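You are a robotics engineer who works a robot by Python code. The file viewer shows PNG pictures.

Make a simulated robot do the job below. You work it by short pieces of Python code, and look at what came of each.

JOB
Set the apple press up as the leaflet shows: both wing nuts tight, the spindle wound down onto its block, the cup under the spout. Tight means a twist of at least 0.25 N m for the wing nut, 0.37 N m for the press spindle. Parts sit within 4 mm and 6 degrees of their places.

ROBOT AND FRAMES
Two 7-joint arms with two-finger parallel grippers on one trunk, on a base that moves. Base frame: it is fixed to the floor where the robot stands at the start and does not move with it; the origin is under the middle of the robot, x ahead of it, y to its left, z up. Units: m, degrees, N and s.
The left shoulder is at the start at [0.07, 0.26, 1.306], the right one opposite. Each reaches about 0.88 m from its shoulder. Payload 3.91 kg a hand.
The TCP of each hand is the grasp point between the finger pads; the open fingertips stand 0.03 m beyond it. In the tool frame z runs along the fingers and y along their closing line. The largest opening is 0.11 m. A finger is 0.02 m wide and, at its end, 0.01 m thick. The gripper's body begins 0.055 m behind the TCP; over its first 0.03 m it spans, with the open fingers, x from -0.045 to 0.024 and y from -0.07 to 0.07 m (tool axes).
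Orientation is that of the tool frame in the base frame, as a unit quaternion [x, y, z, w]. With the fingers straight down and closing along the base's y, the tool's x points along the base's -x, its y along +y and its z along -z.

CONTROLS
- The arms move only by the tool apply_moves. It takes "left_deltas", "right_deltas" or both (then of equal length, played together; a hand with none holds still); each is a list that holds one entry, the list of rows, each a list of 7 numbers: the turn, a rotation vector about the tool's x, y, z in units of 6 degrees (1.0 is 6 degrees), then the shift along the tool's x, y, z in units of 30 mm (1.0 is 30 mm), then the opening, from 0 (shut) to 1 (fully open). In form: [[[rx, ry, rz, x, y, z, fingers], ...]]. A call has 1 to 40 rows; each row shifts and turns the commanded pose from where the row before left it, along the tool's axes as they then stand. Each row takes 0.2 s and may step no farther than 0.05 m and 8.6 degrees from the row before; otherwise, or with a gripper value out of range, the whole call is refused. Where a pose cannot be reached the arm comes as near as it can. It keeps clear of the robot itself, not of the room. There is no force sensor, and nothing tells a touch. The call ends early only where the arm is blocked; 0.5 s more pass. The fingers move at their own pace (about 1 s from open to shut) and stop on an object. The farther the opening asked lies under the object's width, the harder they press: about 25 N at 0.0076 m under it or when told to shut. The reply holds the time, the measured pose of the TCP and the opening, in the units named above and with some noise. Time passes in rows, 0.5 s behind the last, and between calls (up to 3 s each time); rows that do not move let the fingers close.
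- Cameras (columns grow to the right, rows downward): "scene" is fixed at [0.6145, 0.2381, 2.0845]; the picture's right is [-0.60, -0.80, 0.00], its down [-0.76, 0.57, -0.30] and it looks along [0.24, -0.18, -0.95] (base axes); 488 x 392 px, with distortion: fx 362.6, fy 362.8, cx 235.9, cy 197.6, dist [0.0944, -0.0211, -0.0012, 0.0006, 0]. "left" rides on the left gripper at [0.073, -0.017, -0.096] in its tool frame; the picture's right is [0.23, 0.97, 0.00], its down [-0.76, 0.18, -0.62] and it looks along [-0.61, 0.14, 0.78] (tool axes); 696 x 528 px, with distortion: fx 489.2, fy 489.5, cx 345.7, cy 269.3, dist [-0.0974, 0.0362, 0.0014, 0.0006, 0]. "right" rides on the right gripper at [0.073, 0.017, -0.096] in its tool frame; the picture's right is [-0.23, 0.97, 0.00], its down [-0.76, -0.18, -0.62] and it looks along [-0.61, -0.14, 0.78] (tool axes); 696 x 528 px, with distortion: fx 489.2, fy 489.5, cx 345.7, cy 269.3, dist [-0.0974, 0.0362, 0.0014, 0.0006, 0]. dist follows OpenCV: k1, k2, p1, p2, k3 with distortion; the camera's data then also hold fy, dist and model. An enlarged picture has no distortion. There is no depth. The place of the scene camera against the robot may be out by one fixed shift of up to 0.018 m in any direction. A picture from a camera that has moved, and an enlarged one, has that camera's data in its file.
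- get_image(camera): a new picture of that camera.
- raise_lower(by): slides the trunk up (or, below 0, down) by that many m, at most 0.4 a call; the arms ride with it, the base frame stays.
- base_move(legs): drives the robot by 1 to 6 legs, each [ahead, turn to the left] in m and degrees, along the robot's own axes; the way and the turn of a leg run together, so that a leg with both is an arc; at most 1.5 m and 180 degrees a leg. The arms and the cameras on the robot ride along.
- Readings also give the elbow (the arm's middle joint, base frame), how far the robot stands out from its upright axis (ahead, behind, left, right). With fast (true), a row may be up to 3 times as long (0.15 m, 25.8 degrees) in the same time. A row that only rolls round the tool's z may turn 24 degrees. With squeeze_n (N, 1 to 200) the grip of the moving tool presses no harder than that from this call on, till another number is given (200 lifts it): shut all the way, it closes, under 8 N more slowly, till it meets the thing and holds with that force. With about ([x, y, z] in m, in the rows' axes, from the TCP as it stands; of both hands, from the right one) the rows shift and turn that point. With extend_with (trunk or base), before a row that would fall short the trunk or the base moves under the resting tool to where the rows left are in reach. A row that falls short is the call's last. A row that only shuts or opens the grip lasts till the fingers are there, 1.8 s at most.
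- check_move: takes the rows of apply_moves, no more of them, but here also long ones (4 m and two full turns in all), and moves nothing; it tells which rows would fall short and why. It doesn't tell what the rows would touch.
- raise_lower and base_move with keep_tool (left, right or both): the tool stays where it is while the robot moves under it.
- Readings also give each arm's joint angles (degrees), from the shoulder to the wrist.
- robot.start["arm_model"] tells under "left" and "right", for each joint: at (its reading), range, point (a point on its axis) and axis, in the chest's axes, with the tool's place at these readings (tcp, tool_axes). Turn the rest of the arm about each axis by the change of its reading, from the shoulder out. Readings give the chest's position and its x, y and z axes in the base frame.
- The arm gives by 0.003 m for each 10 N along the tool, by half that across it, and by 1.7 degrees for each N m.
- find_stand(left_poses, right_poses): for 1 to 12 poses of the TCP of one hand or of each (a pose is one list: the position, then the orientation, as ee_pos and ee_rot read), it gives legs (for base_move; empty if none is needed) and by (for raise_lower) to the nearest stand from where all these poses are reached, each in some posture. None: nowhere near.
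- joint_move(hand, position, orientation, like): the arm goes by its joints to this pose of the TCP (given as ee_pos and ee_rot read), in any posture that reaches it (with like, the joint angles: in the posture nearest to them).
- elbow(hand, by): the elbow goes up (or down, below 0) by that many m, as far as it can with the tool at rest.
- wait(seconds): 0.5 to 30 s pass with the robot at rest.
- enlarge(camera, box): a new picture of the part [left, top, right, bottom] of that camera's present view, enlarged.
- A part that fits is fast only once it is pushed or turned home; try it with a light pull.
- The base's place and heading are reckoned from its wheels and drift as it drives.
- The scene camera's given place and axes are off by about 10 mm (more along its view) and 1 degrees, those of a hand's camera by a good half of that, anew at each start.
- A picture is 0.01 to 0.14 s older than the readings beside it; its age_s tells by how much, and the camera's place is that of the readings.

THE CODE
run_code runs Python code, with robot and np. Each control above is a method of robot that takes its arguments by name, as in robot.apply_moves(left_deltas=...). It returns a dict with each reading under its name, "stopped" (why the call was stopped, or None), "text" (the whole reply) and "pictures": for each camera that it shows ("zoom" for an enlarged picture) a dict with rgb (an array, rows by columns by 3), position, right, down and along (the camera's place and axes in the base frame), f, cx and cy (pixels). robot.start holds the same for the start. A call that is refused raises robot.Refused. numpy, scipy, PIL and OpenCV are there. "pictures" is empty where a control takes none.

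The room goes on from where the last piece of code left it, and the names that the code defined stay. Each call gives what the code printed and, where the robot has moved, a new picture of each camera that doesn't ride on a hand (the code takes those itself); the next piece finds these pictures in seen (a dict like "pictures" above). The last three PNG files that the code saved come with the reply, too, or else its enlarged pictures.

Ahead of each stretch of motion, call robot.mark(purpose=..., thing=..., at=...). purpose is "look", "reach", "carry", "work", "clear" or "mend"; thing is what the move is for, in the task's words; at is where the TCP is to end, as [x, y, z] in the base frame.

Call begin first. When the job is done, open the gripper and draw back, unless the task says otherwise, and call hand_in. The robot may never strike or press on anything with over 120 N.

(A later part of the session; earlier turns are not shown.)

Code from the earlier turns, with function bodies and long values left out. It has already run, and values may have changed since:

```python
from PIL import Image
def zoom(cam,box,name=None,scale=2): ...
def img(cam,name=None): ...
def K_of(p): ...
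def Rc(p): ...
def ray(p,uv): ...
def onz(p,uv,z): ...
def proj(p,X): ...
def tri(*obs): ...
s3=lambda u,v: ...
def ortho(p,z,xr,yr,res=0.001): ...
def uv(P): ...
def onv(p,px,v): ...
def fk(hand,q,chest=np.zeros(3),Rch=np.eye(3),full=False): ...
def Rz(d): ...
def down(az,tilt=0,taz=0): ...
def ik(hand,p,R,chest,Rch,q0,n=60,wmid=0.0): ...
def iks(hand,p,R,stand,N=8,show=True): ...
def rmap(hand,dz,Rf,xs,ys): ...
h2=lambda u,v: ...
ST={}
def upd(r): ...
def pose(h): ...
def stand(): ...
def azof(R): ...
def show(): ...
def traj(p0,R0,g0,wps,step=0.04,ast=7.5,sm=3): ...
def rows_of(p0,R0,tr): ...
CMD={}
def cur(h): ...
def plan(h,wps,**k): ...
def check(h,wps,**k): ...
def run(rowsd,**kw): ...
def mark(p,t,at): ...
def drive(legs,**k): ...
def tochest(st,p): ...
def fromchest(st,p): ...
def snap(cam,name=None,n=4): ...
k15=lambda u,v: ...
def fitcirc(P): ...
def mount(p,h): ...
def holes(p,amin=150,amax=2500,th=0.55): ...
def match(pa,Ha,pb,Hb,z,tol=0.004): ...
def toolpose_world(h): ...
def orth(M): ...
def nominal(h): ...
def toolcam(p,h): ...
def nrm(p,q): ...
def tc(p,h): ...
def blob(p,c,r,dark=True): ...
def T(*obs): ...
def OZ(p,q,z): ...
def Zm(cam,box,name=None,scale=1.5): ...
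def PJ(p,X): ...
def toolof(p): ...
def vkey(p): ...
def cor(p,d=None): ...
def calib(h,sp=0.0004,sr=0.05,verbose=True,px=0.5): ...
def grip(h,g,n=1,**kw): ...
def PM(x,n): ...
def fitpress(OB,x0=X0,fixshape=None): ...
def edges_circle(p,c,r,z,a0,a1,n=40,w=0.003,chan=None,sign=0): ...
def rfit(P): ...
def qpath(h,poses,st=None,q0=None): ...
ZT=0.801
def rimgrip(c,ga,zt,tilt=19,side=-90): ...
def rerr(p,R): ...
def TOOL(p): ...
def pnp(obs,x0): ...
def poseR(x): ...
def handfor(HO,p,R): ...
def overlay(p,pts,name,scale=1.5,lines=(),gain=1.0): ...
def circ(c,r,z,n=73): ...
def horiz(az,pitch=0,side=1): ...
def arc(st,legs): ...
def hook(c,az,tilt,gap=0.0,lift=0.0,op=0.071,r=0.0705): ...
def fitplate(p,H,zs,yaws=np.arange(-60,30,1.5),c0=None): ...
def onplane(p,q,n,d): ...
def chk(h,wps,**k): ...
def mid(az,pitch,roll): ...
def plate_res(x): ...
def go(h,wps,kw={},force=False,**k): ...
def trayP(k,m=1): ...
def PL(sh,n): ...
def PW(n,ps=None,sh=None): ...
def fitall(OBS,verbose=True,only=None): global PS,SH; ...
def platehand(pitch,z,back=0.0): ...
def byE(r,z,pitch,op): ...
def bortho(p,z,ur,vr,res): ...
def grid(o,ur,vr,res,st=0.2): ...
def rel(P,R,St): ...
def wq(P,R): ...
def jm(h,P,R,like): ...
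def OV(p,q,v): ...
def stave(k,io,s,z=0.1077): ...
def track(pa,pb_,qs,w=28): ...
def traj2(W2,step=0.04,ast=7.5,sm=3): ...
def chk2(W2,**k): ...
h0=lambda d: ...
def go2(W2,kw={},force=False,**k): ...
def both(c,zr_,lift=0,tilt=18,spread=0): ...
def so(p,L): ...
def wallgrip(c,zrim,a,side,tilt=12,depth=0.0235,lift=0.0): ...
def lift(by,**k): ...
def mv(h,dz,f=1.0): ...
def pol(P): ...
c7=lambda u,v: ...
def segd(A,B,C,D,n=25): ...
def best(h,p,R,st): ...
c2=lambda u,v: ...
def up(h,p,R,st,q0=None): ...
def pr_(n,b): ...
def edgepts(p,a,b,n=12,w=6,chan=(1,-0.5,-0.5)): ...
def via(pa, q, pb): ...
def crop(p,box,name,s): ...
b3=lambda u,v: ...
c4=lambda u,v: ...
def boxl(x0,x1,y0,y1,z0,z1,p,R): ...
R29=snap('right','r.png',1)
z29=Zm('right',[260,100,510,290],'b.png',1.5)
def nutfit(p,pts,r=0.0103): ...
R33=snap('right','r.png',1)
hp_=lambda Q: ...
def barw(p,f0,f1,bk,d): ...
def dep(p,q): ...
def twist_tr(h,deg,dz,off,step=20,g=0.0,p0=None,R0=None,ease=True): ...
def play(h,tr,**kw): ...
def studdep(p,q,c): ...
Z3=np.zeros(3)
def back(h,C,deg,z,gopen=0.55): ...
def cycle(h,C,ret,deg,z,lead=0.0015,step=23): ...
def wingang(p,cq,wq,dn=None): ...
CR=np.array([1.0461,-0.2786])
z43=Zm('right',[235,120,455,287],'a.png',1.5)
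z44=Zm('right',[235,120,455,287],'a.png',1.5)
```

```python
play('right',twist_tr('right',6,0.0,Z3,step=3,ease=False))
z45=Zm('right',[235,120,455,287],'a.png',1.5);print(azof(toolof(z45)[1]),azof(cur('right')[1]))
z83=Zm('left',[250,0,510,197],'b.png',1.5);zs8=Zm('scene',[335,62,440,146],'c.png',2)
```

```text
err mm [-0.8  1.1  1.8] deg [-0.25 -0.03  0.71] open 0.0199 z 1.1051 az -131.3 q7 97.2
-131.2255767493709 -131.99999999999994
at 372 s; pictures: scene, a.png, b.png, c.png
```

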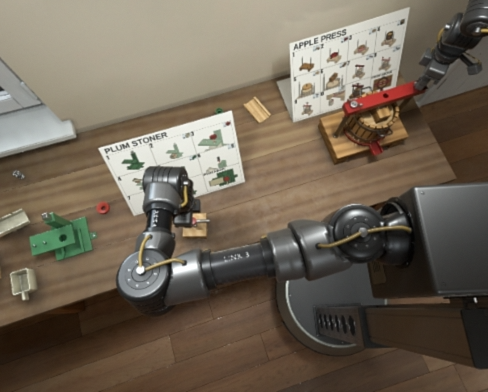

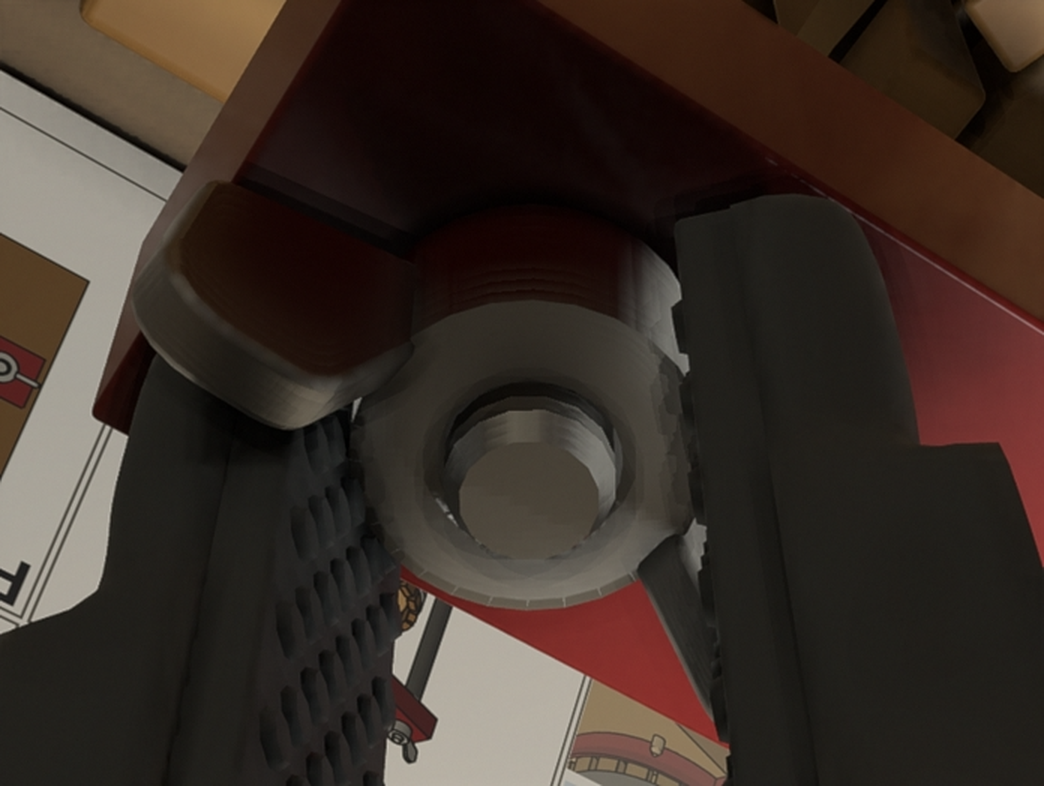

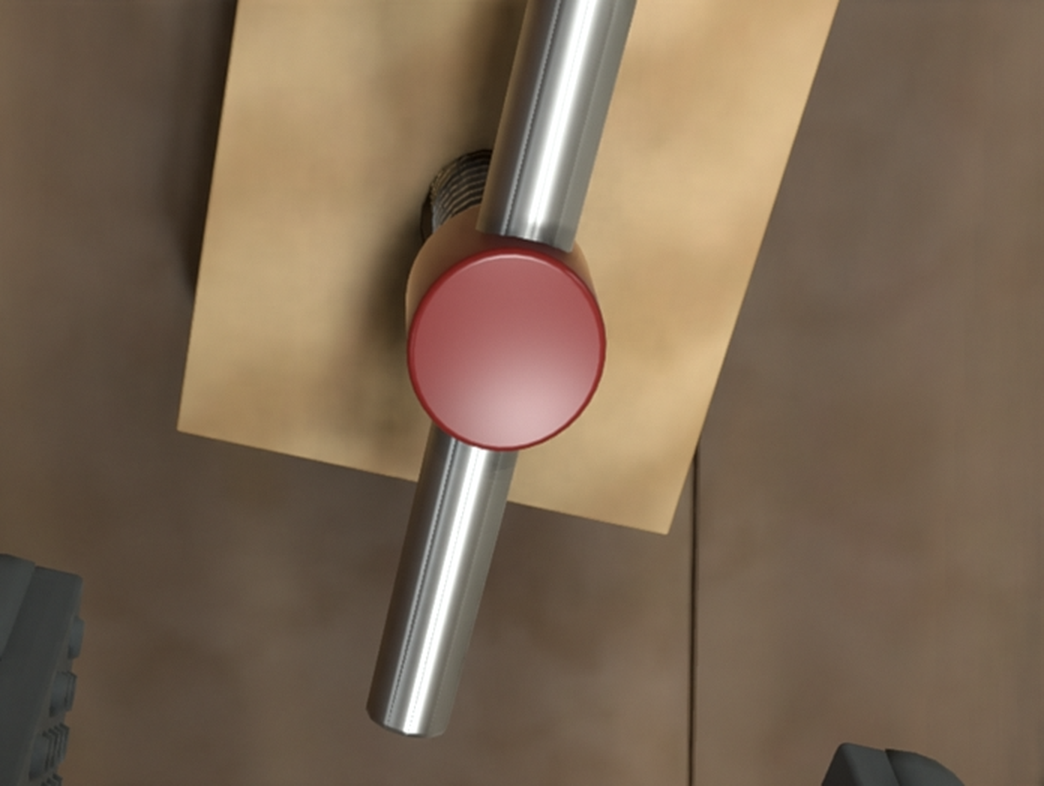

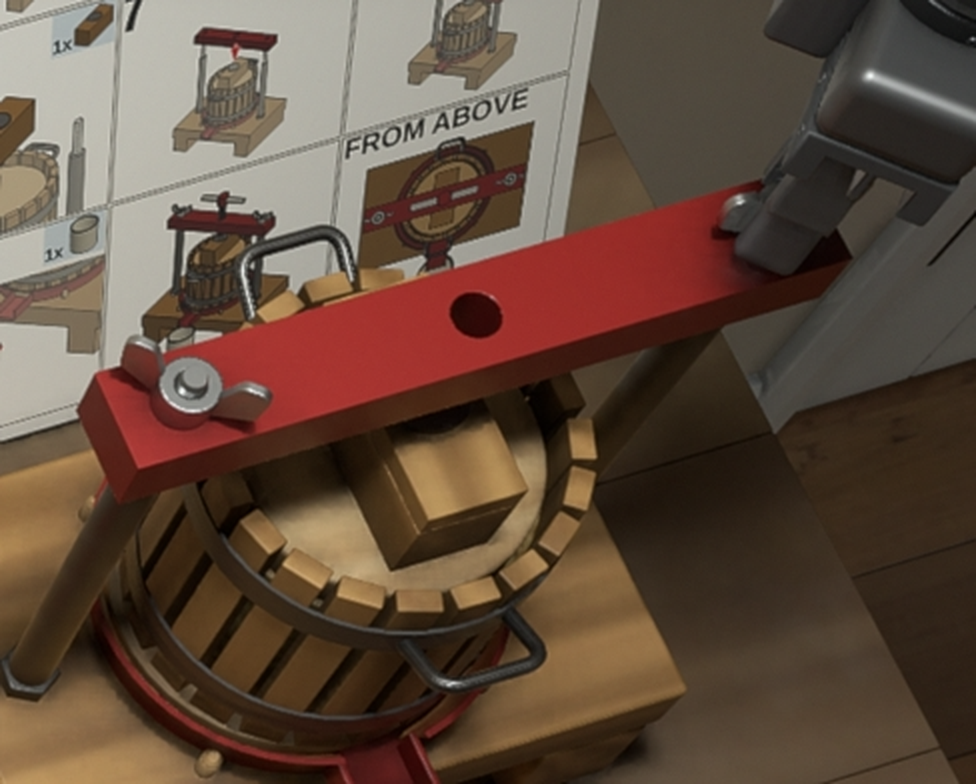

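```python
play('right',twist_tr('right',8,0.0,Z3,step=4,ease=False))
z46=Zm('right',[235,120,455,287],'a.png',1.5);print(azof(toolof(z46)[1]),azof(cur('right')[1]))
hub=[(408,350),(420,300),(455,262),(505,249),(555,260),(592,295),(605,345),(592,400),(555,438),(503,451),(455,437),(420,400)]
for z in (0.94,0.95,0.96):
    f=fitcirc([OZ(z83,k15(*q),z) for q in hub]);a=OZ(z83,k15(405,725),z-0.012);b=OZ(z83,k15(580,0),z-0.012);print(z,f,'bar az %.1f'%np.degrees(np.arctan2(*(b-a)[1::-1])),'half %.4f'%np.linalg.norm(a[:2]-f[0]))
print('holder corners',OZ(z83,k15(178,430),0.845),OZ(z83,k15(667,533),0.845),'hole',fitcirc([OZ(z83,k15(*q),0.845) for q in [(420,225),(422,200),(435,175),(458,157),(490,150)]]))
# nut-stand views of the spindle
print(T((R29,(455,214)),(R33,(74,7))), 'holder top corner',T((z29,k15(585,478)),(R33,(42,8))))
for z in (0.835,0.845,0.855): print(z,OZ(z29,k15(624,163),z)-OZ(z29,k15(602,80),ZT))
print('hub side',[(z,OZ(z29,k15(812,475),z).round(4),OZ(z29,k15(778,335),0.845).round(4)) for z in (0.94,0.95,0.96)])
```

```text
err mm [-0.8  1.1  1.8] deg [-0.2  -0.11  0.73] open 0.0199 z 1.1051 az -139.3 q7 104.4
-139.30171212626223 -139.99999999999997
0.94 (array([0.8477, 0.5185]), np.float64(0.010313701300443926), np.float64(0.00012140704931960677)) bar az 76.2 half 0.0505
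0.95 (array([0.8472, 0.5216]), np.float64(0.009789852982860855), np.float64(0.00011524060366851802)) bar az 76.2 half 0.0482
0.96 (array([0.8467, 0.5247]), np.float64(0.009266004665267832), np.float64(0.00010907415801739457)) bar az 76.2 half 0.0460
holder corners [0.8004 0.4787 0.845 ] [0.8787 0.4593 0.845 ] hole (array([0.8486, 0.5084]), np.float64(0.009383496010111328), np.float64(4.481306309022163e-05))
(array([0.8501, 0.4961, 0.9255]), [0.0004, 0.0004]) holder top corner (array([0.896 , 0.5318, 1.0185]), [0.0197, 0.0197])
0.835 [-0.0063 -0.0008  0.034 ]
0.845 [-0.0019 -0.0003  0.044 ]
0.855 [0.0026 0.0001 0.054 ]
hub side [(0.94, array([0.8598, 0.4967, 0.94  ]), array([0.8369, 0.4892, 0.845 ])), (0.95, array([0.8664, 0.498 , 0.95  ]), array([0.8369, 0.4892, 0.845 ])), (0.96, array([0.8731, 0.4993, 0.96  ]), array([0.8369, 0.4892, 0.845 ]))]
at 372 s; pictures: scene, a.png
```

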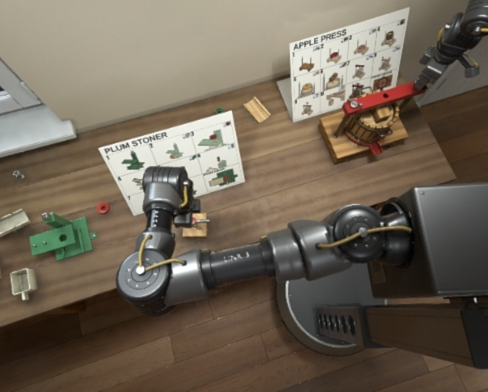

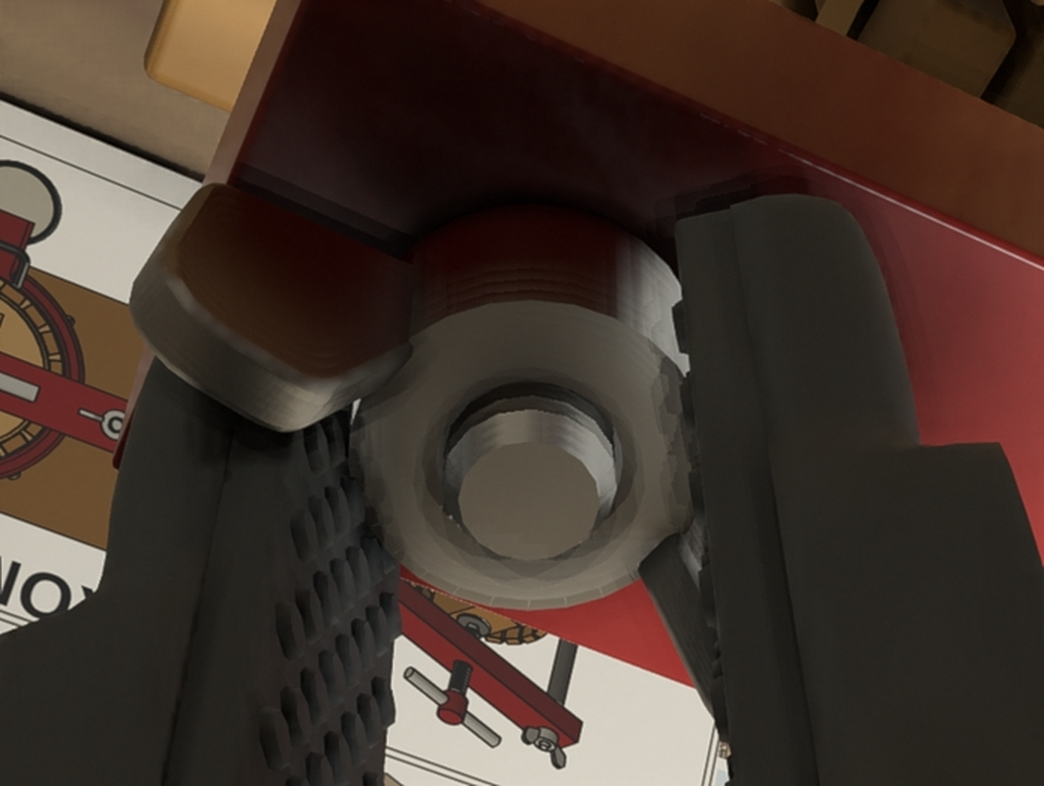

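```python
play('right',twist_tr('right',16,0.0,Z3,step=5,ease=False))
z47=Zm('right',[235,120,455,287],'a.png',1.5);print(azof(toolof(z47)[1]),azof(cur('right')[1]))
```

```text
err mm [-0.9  1.1  1.8] deg [-0.21 -0.08  0.89] open 0.02 z 1.1051 az -155.1 q7 120.3
-155.2274537822294 -155.99999999999997
at 373 s; pictures: scene, a.png
```

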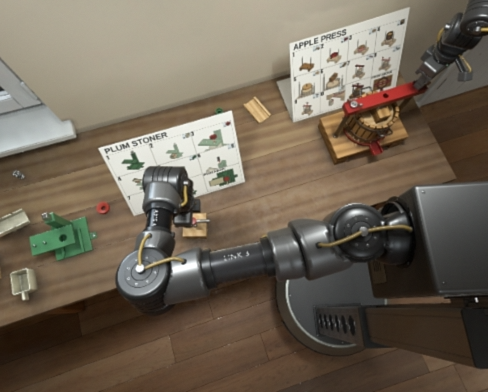

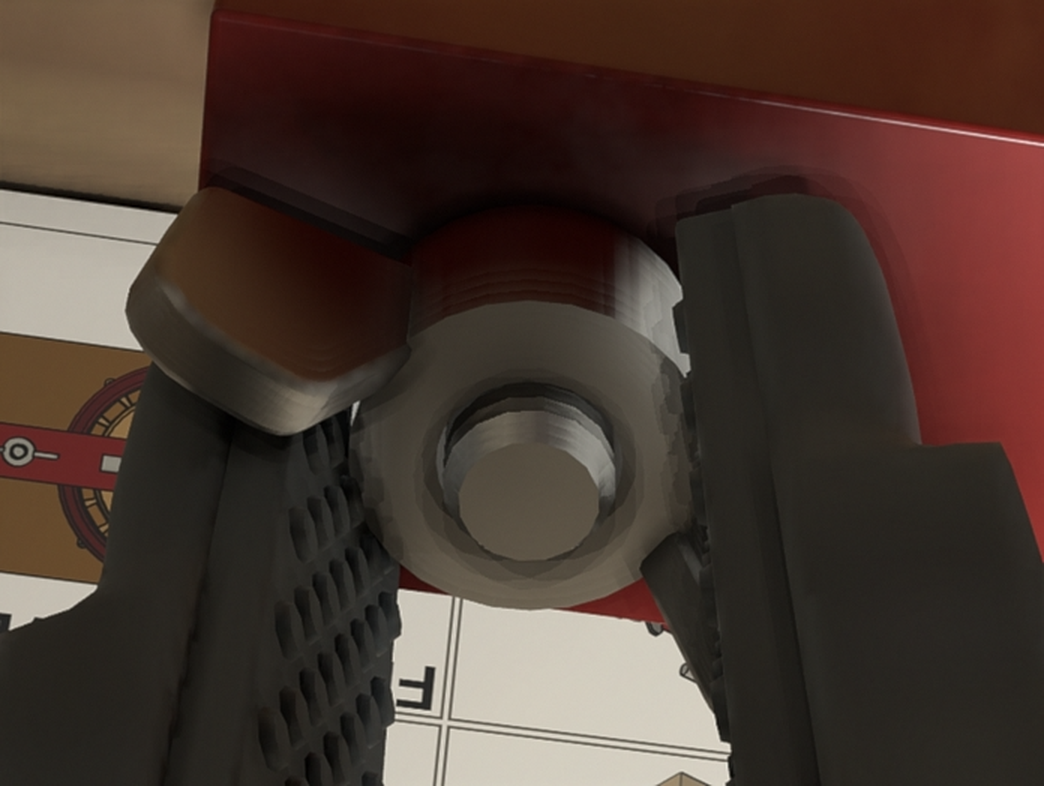

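```python
a0=np.mean([azof(toolof(img('right')|{'cam':'right'})[1]) for _ in range(3)]);q0=ST['right_joint angles']
mark('clear','wing nut',(1.046,-0.42,1.17));grip('right',0.5)
z48=Zm('right',[235,120,455,287],'a.png',1.5);a1=np.mean([azof(toolof(img('right')|{'cam':'right'})[1]) for _ in range(3)]);print(a0,a1,azof(pose('right')[1]),q0,ST['right_joint angles'])
```

```text
opening 0.0549
-155.2274537822294 -155.77389977085176 -155.79175135977866 [96.0, 10.4, -111.8, 76.7, -71.2, 10.1, 120.3] [95.9, 10.6, -111.7, 76.8, -71.3, 10.0, 120.9]
at 374 s; pictures: scene, a.png
```

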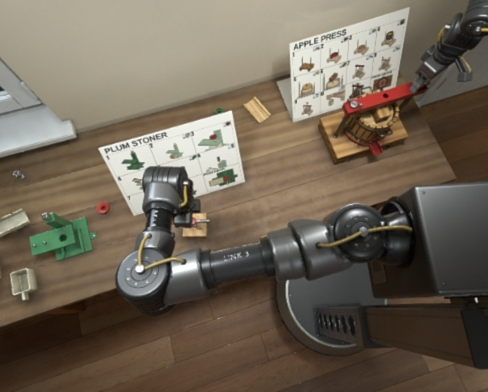

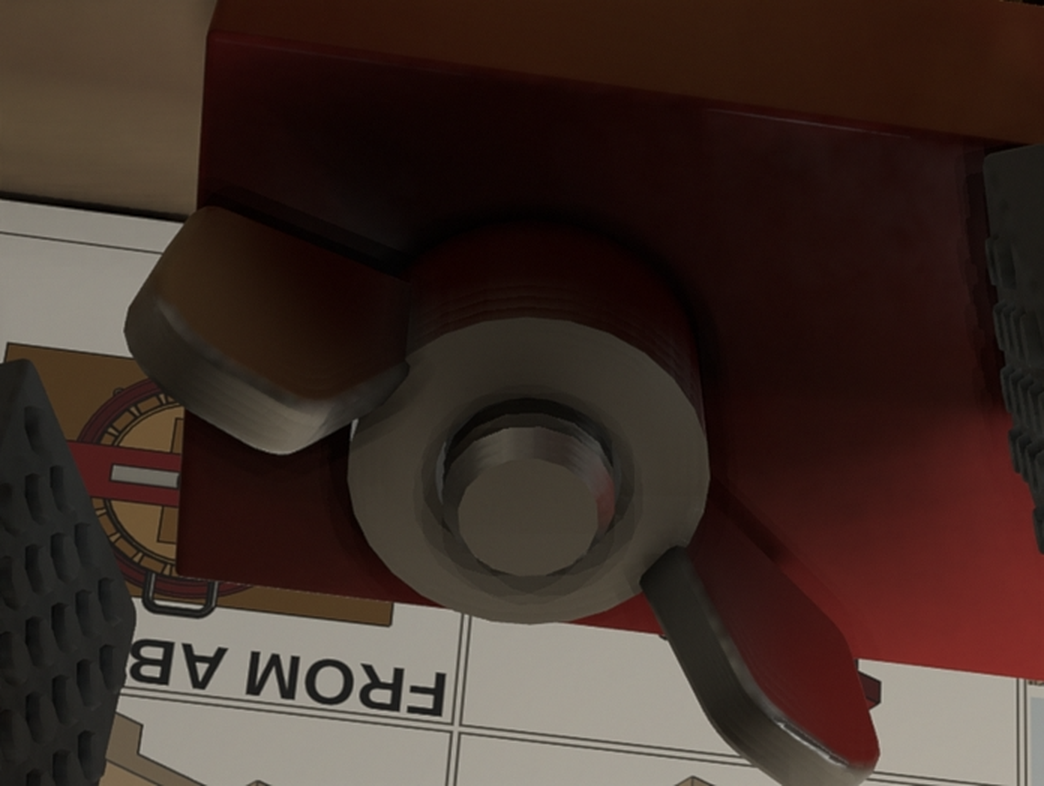

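```python
mark('work','wing nut',(*CR,1.104))
p,R=cur('right');p=np.r_[p[:2],1.104]
play('right',[(p,R,0.0),(p,R,0.0)]+twist_tr('right',22,0.0,Z3,step=5,ease=False,p0=p,R0=R))
z49_=Zm('right',[235,120,455,287],'a.png',1.5);print(azof(toolof(z49_)[1]),azof(cur('right')[1]))
```

```text
err mm [-1.5  1.   2.3] deg [-0.18  0.32  1.31] open 0.0202 z 1.1063 az -176.7 q7 141.8
-176.7149180731237 -177.99999999999997
at 377 s; pictures: scene, a.png
```

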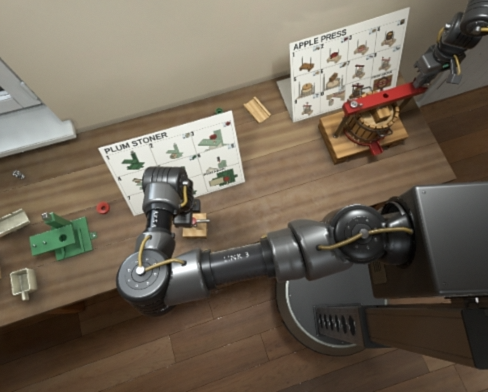

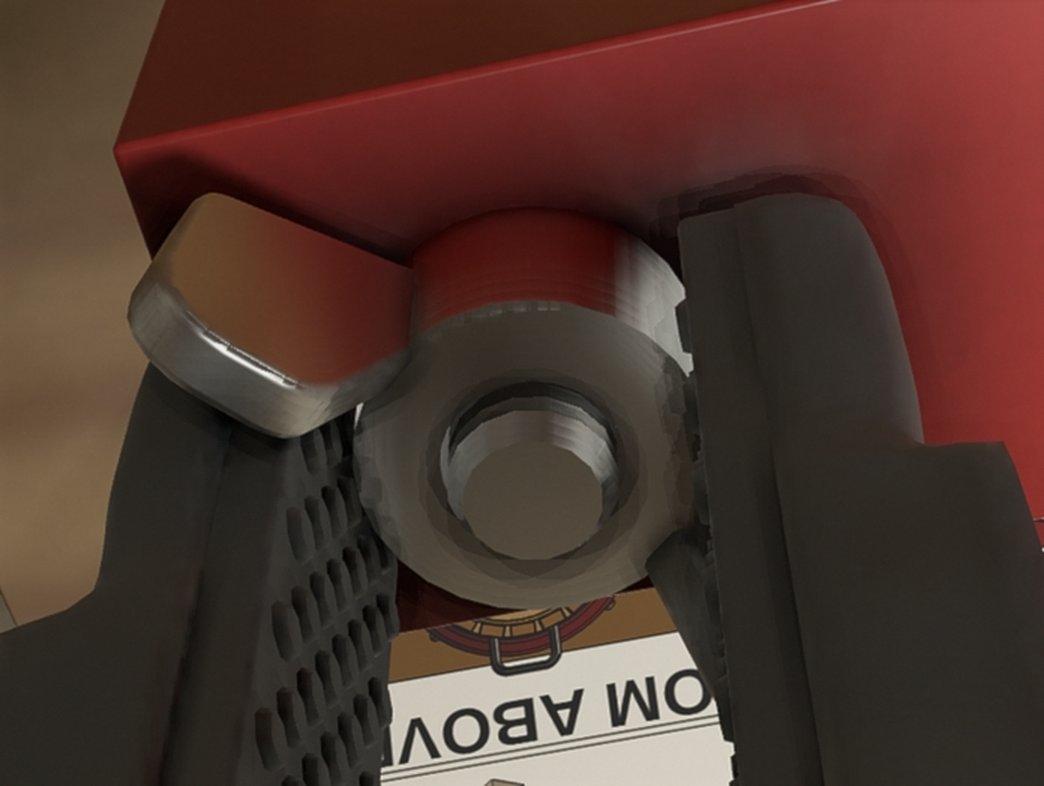

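```python
p,R=cur('right');R1=Rz(1.0)@R;PRW=np.array([0.87,-0.42,1.13]);RRW=down(-124,25,56)
mark('clear','wing nut',PRW)
run({'right':rows_of(p,R,[(p,R1,0.0),(p,R1,0.5)])});CMD['right']=(p,R1)
W2={'right':[((p[0],p[1],1.145),R1,0.5),(PRW,RRW,0.7)],'left':[((0.846,0.512,1.02),down(76),0.5),((0.849,0.511,0.975),down(76),0.45)]}
print(chk2(W2));mark('reach','press spindle',(0.849,0.511,0.92));go2(W2);show()
L84=snap('left','l.png',1);R50=snap('right','r.png',1);z84=Zm('left',[230,0,490,290],'a.png',1.5)
```

```text
(11, 'every row is in reach')
right err mm [-1.7  2.2  1. ] deg [ 0.02  0.06 -0.03] open 0.0771
left err mm [ 0.9 -0.1 -1.2] deg [-0.08  0.08 -0.08] open 0.0495
left [0.8499 0.5109 0.9738] az 75.92 z [-0.0014 -0.0015 -1.    ] open 0.0495 [89.5, 94.7, -131.2, 104.8, -49.4, -9.7, 4.1] elbow [0.69 0.57 1.4 ]
right [ 0.8683 -0.4178  1.131 ] az -124.06 z [ 0.2356  0.3506 -0.9064] open 0.0771 [98.1, 63.1, -111.5, 124.6, -51.4, -1.4, 81.3] elbow [ 0.64 -0.67  1.43]
stand [  0.495   -0.0389 -11.65     1.4151] t 380.4 stopped None
at 380 s; pictures: scene, l.png, r.png, a.png
```

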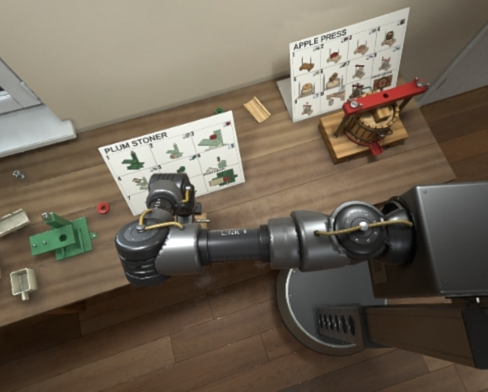

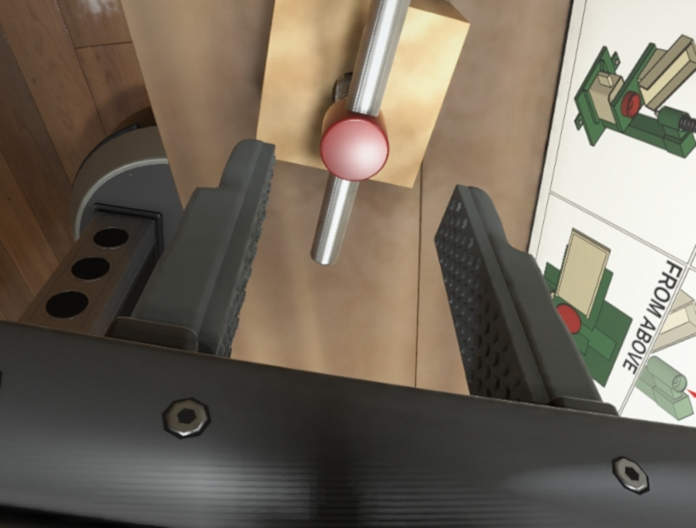

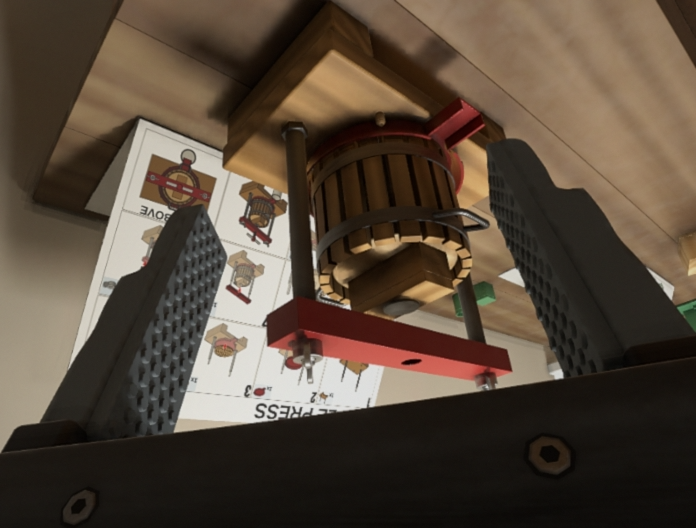

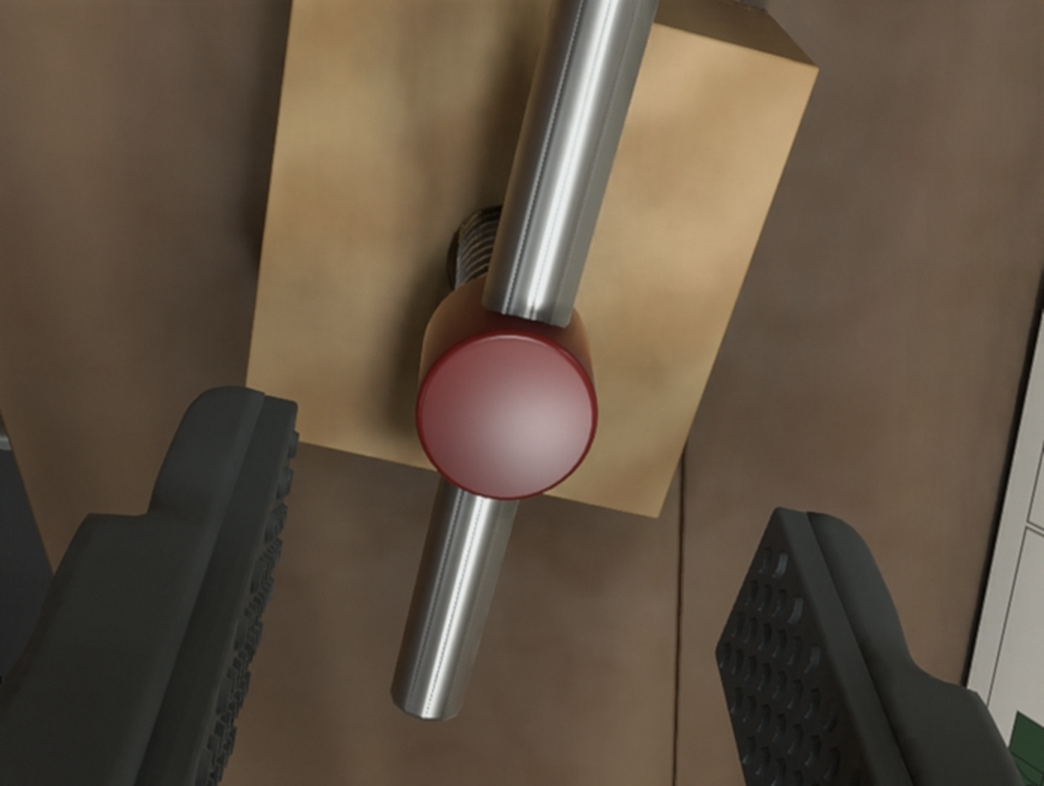

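```python
def flip(p,name,s=1.5,g=1.0):
    im=np.clip(p['rgb'][::-1,::-1]*g,0,255).astype('uint8');Image.fromarray(im).resize((int(im.shape[1]*s),int(im.shape[0]*s)),Image.LANCZOS).save(name)
z50r=Zm('right',[250,305,366,393],None);flip(z50r,'a.png',g=1.3);z50l=Zm('right',[425,320,541,408],None);flip(z50l,'b.png',g=1.3);z50c=Zm('right',[310,235,490,372],None);flip(z50c,'c.png',g=1.3)
hub2=[(416,415),(428,372),(460,341),(507,329),(552,340),(585,372),(598,412),(587,455),(552,488),(505,500),(460,489),(428,457)]
for z in (0.905,0.91,0.915,0.92):
    f=fitcirc([OZ(z83,k15(*q),z) for q in hub]);g=fitcirc([OZ(z84,k15(*q),z) for q in hub2]);a=OZ(z84,k15(425,705),z-0.01);b=OZ(z84,k15(607,0),z-0.01)
    print(z,f[:2],g[:2],'az %.1f'%np.degrees(np.arctan2(*(b-a)[1::-1])),'half %.4f'%np.linalg.norm(a[:2]-g[0]))
```

```text
0.905 (array([0.8493, 0.5077]), np.float64(0.012147170412067705)) (array([0.8496, 0.5072]), np.float64(0.012309854789640862)) az 75.9 half 0.0578
0.91 (array([0.8491, 0.5092]), np.float64(0.011885246253235332)) (array([0.8496, 0.5095]), np.float64(0.011930423769168672)) az 75.9 half 0.0562
0.915 (array([0.8489, 0.5108]), np.float64(0.011623322094487487)) (array([0.8496, 0.5118]), np.float64(0.01155099274862439)) az 75.9 half 0.0547
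0.92 (array([0.8486, 0.5123]), np.float64(0.011361397935695655)) (array([0.8496, 0.5141]), np.float64(0.01117156172820688)) az 75.9 half 0.0531
at 380 s; pictures: a.png, b.png, c.png
```

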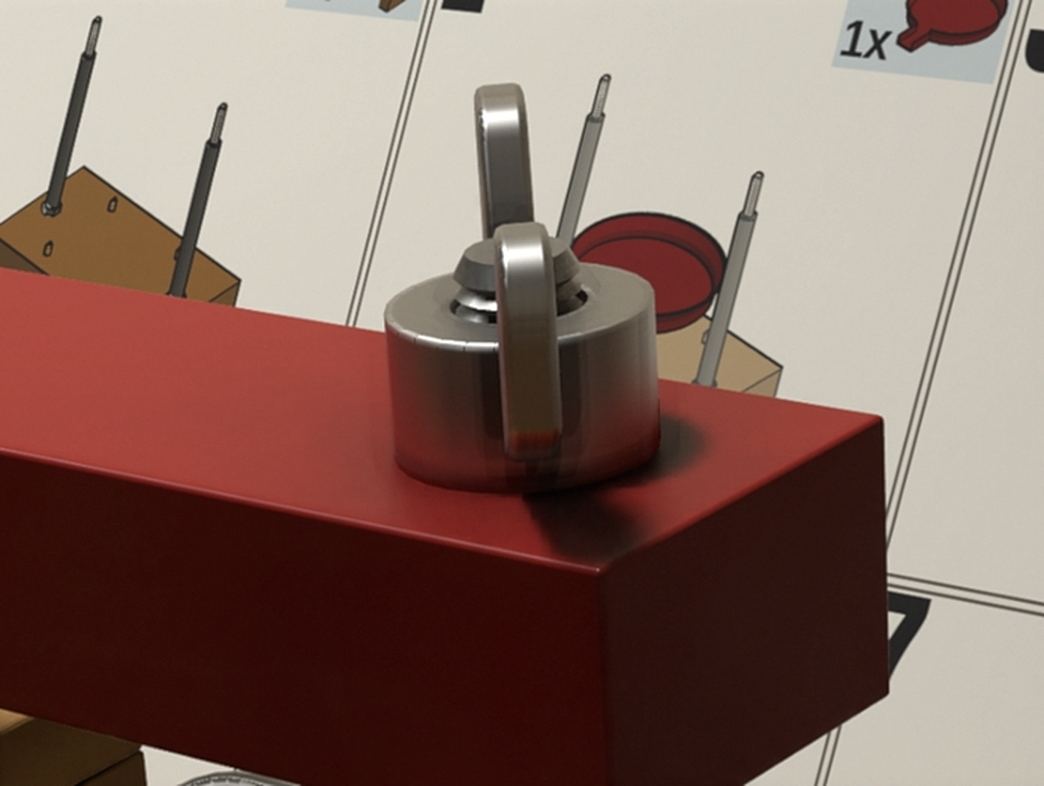

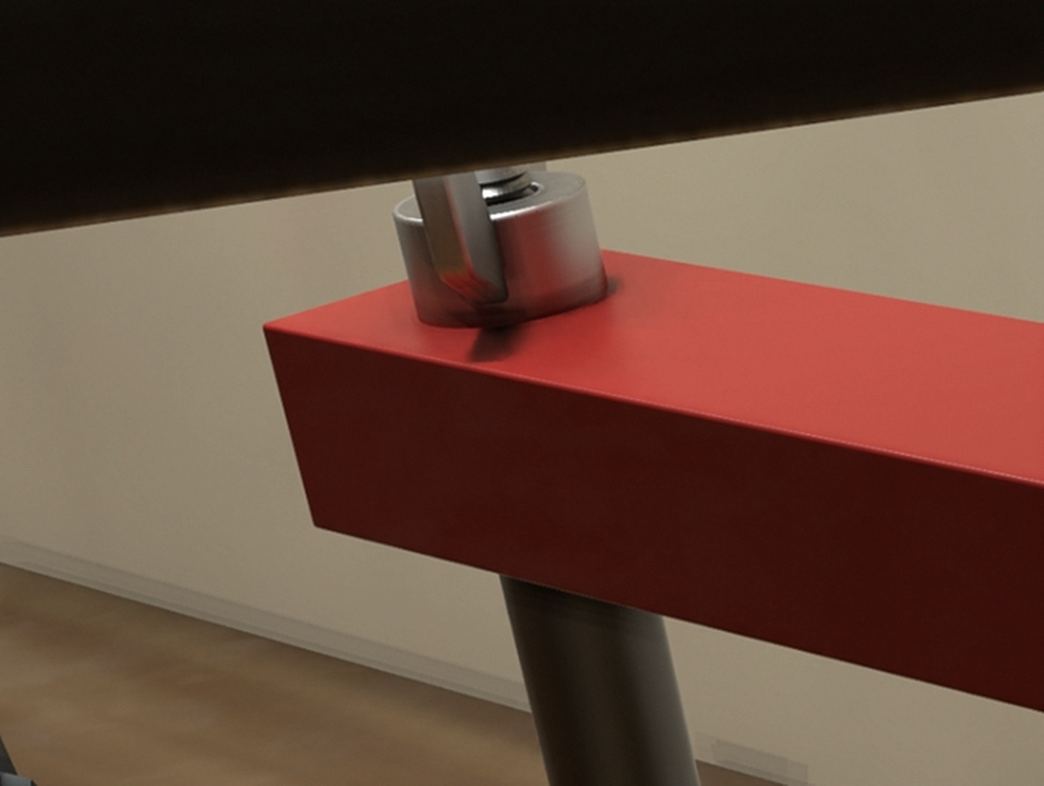

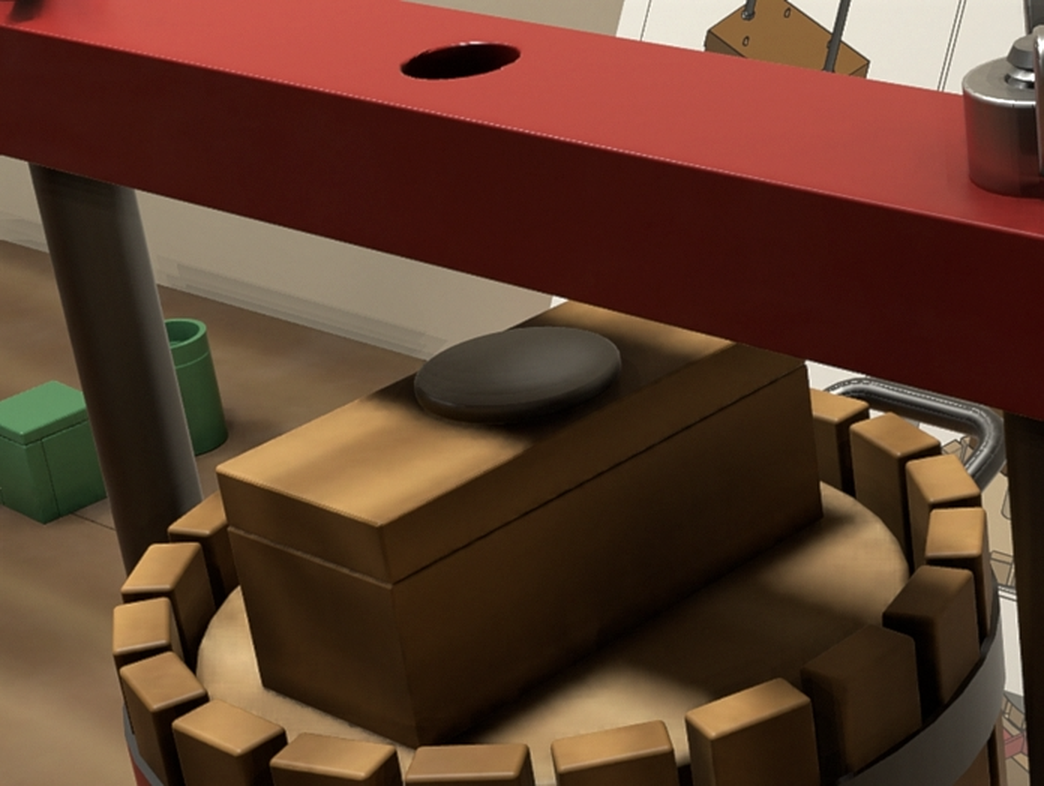

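```python
SP=np.array([0.8495,0.5097]);RS=down(75.9);e=toolof(z84)[0]-cur('left')[0];print(e)
go('left',[((SP[0]-0.0005,SP[1],0.94),RS,0.42,0.025),((SP[0]-0.0005,SP[1],0.9185),RS,0.4,0.015)]);show()
L85=snap('left','l.png',1);z85=Zm('left',[230,60,490,330],'a.png',1.5)
```

```text
[ 0.0021  0.0006 -0.0007]
err mm [-0.6  1.1 -1.7] deg [-0.16 -0.01  0.02] open 0.0445
left [0.8484 0.5108 0.9168] az 75.92 z [ 0.0001 -0.0028 -1.    ] open 0.0445 [80.2, 86.7, -137.1, 99.1, -33.3, -8.1, 5.9] elbow [0.73 0.56 1.38]
right [ 0.8687 -0.4176  1.1311] az -124.19 z [ 0.2371  0.3486 -0.9068] open 0.0771 [100.3, 62.9, -113.1, 125.0, -51.1, -0.8, 82.0] elbow [ 0.64 -0.67  1.43]
stand [  0.495   -0.0389 -11.65     1.4099] t 381.7 stopped None
at 382 s; pictures: scene, l.png, a.png
```

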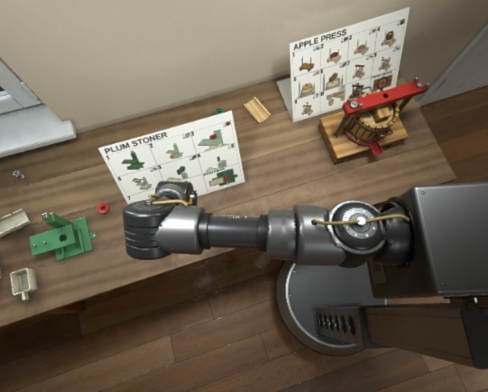

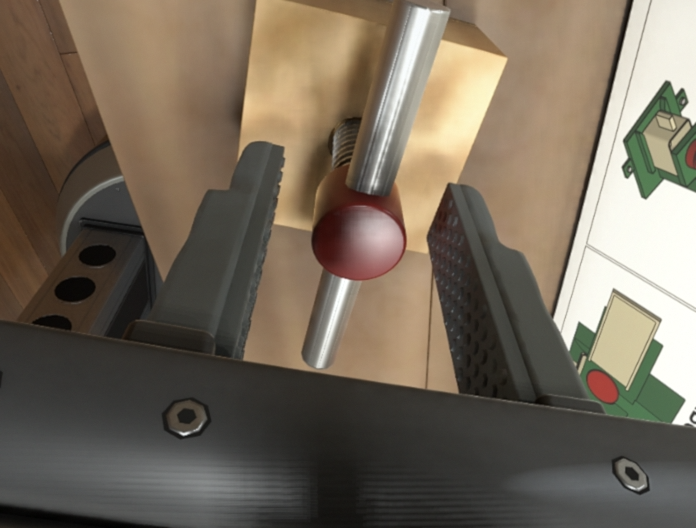

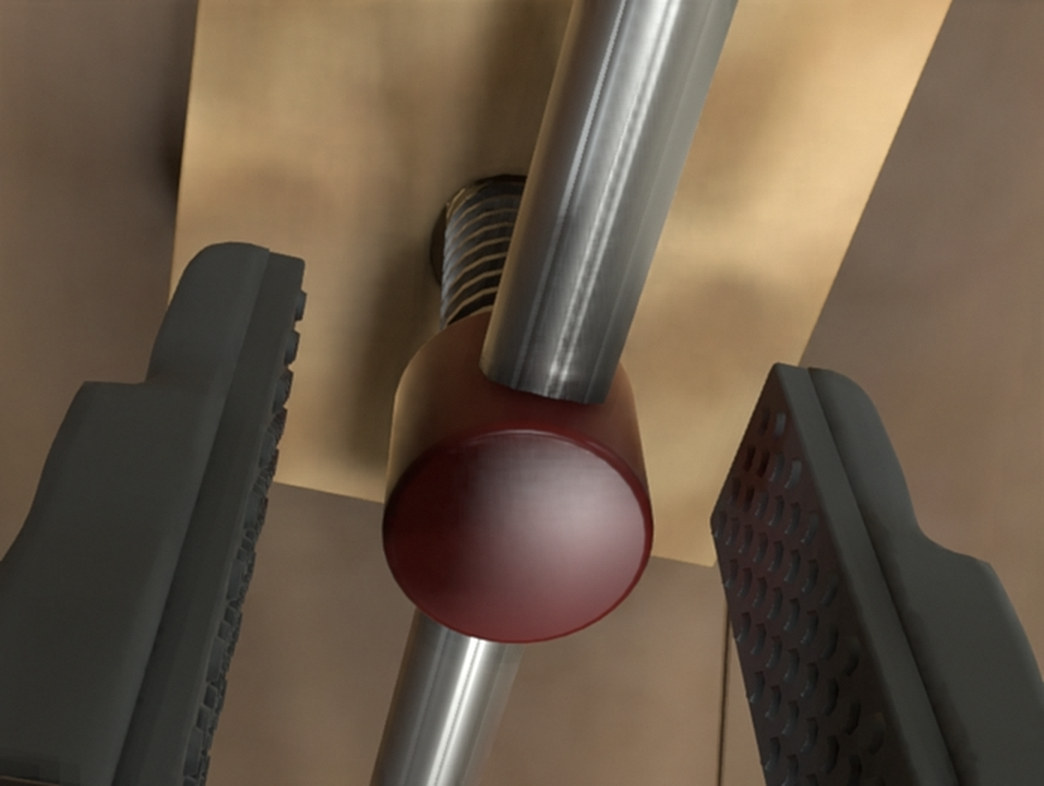

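```python
hub3=[(383,535),(397,485),(440,445),(515,424),(580,436),(632,478),(654,535),(635,592),(585,630),(525,643),(455,630),(402,590)]
tp=TOOL(z85)
for d in (0.005,0.007,0.009): print(d,fitcirc([onz(tp,k15(*q),d) for q in hub3])[:2],fitcirc([onz(tp,k15(*q),d+0.022) for q in [(397,390),(415,352),(445,325),(490,307),(622,362),(635,395)]])[:2])
grip('left',0.0)
p,R=cur('left');mark('carry','press spindle',(1.0405,-0.1695,1.18))
go('left',[(p+[0,0,0.03],R,0.0,0.012),(p+[0,0,0.085],R,0.0,0.025)]);show()
L86=snap('left','l.png',1);z86=Zm('left',[230,60,490,330],'a.png',1.5)
```

```text
0.005 (array([ 0.0001, -0.0006]), np.float64(0.011562711821496973)) (array([-0.0004, -0.0006]), np.float64(0.011877569902102383))
0.007 (array([-0.0013, -0.0003]), np.float64(0.011798912476010164)) (array([-0.0016, -0.0003]), np.float64(0.012075684853590648))
0.009 (array([-0.0027,  0.0001]), np.float64(0.012035113130523358)) (array([-0.0027,  0.    ]), np.float64(0.012273799805078917))
opening 0.0234
err mm [ 0.7  1.4 -1. ] deg [-0.15 -0.17  0.02] open 0.0233
left [0.8497 0.5111 1.0025] az 75.92 z [ 0.0029 -0.0027 -1.    ] open 0.0233 [88.2, 98.1, -122.5, 108.1, -56.8, -9.7, 4.6] elbow [0.66 0.58 1.4 ]
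right [ 0.8686 -0.4176  1.1311] az -124.19 z [ 0.2371  0.3486 -0.9068] open 0.0771 [99.5, 62.8, -113.4, 124.7, -50.6, -1.3, 81.5] elbow [ 0.64 -0.67  1.44]
stand [  0.495   -0.0389 -11.65     1.4135] t 384.3 stopped None
at 384 s; pictures: scene, l.png, a.png
```

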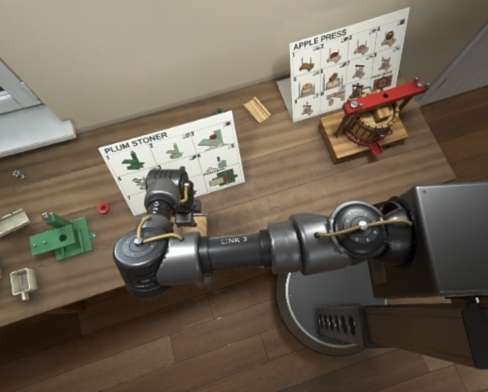

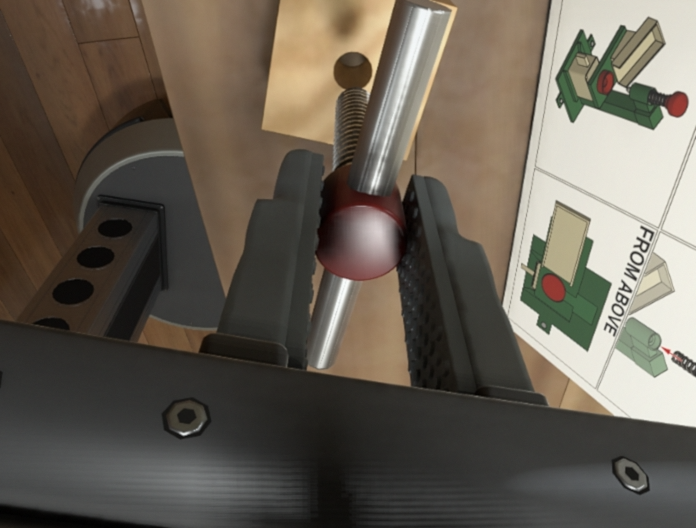

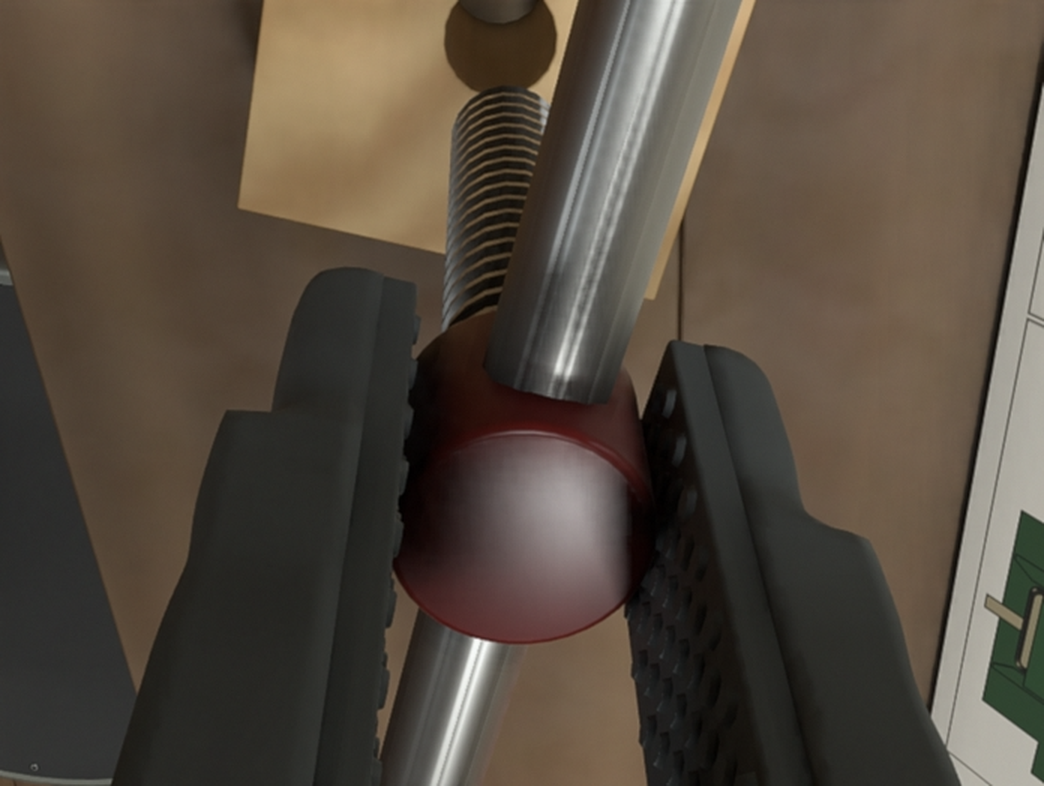

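```python
HC=np.array([1.0407,-0.1697]);NS=np.array([-0.0013,0.0,0]);RI=down(164);ts=HC-(RI@NS)[:2]
W=[((0.93,0.33,1.08),down(95),0.0),((0.975,0.05,1.185),down(135),0.0),((0.995,-0.125,1.212),down(160),0.0),((*ts,1.21),RI,0.0),((*ts,1.194),RI,0.0,0.01)]
print(chk('left',W));qpath('left',[w[:2] for w in W])
go('left',W);show()
L87=snap('left','l.png',1);z87=Zm('left',[280,40,440,161],'a.png',1.5);z51=Zm('right',[350,310,480,409],None);flip(z51,'b.png',g=1.3)
```

```text
(23, 'every row is in reach')
[0.93 0.33 1.08] e 0.0000 [  92.   74. -109.  126.  -76.   -9.   67.] elb [0.82 0.52 1.41] j5 [0.94 0.34 1.35]
[0.975 0.05  1.185] e 0.0000 [ 110.   27. -112.  120.  -71.    9.  148.] elb [0.97 0.28 1.52] j5 [0.96 0.05 1.45]
[ 0.995 -0.125  1.212] e 0.0000 [ 109.    1. -106.   91.  -74.   18.  171.] elb [0.97 0.11 1.53] j5 [ 0.97 -0.12  1.48]
[ 1.039 -0.169  1.21 ] e 0.0000 [ 106.   -7. -108.   69.  -77.   23.  162.] elb [0.95 0.05 1.51] j5 [ 1.01 -0.17  1.47]
[ 1.039 -0.169  1.194] e 0.0000 [ 104.   -7. -108.   68.  -77.   20.  162.] elb [0.96 0.05 1.5 ] j5 [ 1.01 -0.17  1.46]
err mm [ 1.1 -0.  -1.9] deg [ 0.   -0.11 -0.12] open 0.0233
left [ 1.0406 -0.1693  1.1921] az 163.88 z [ 0.002   0.0001 -1.    ] open 0.0233 [106.4, -7.3, -112.4, 71.0, -71.9, 23.1, 164.4] elbow [0.95 0.05 1.51]
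right [ 0.8681 -0.4196  1.1318] az -124.22 z [ 0.2344  0.3491 -0.9073] open 0.0771 [98.9, 62.9, -112.7, 124.6, -50.8, -1.4, 81.3] elbow [ 0.64 -0.67  1.44]
stand [  0.495   -0.0389 -11.65     1.4148] t 390.0 stopped None
at 390 s; pictures: scene, l.png, a.png, b.png
```

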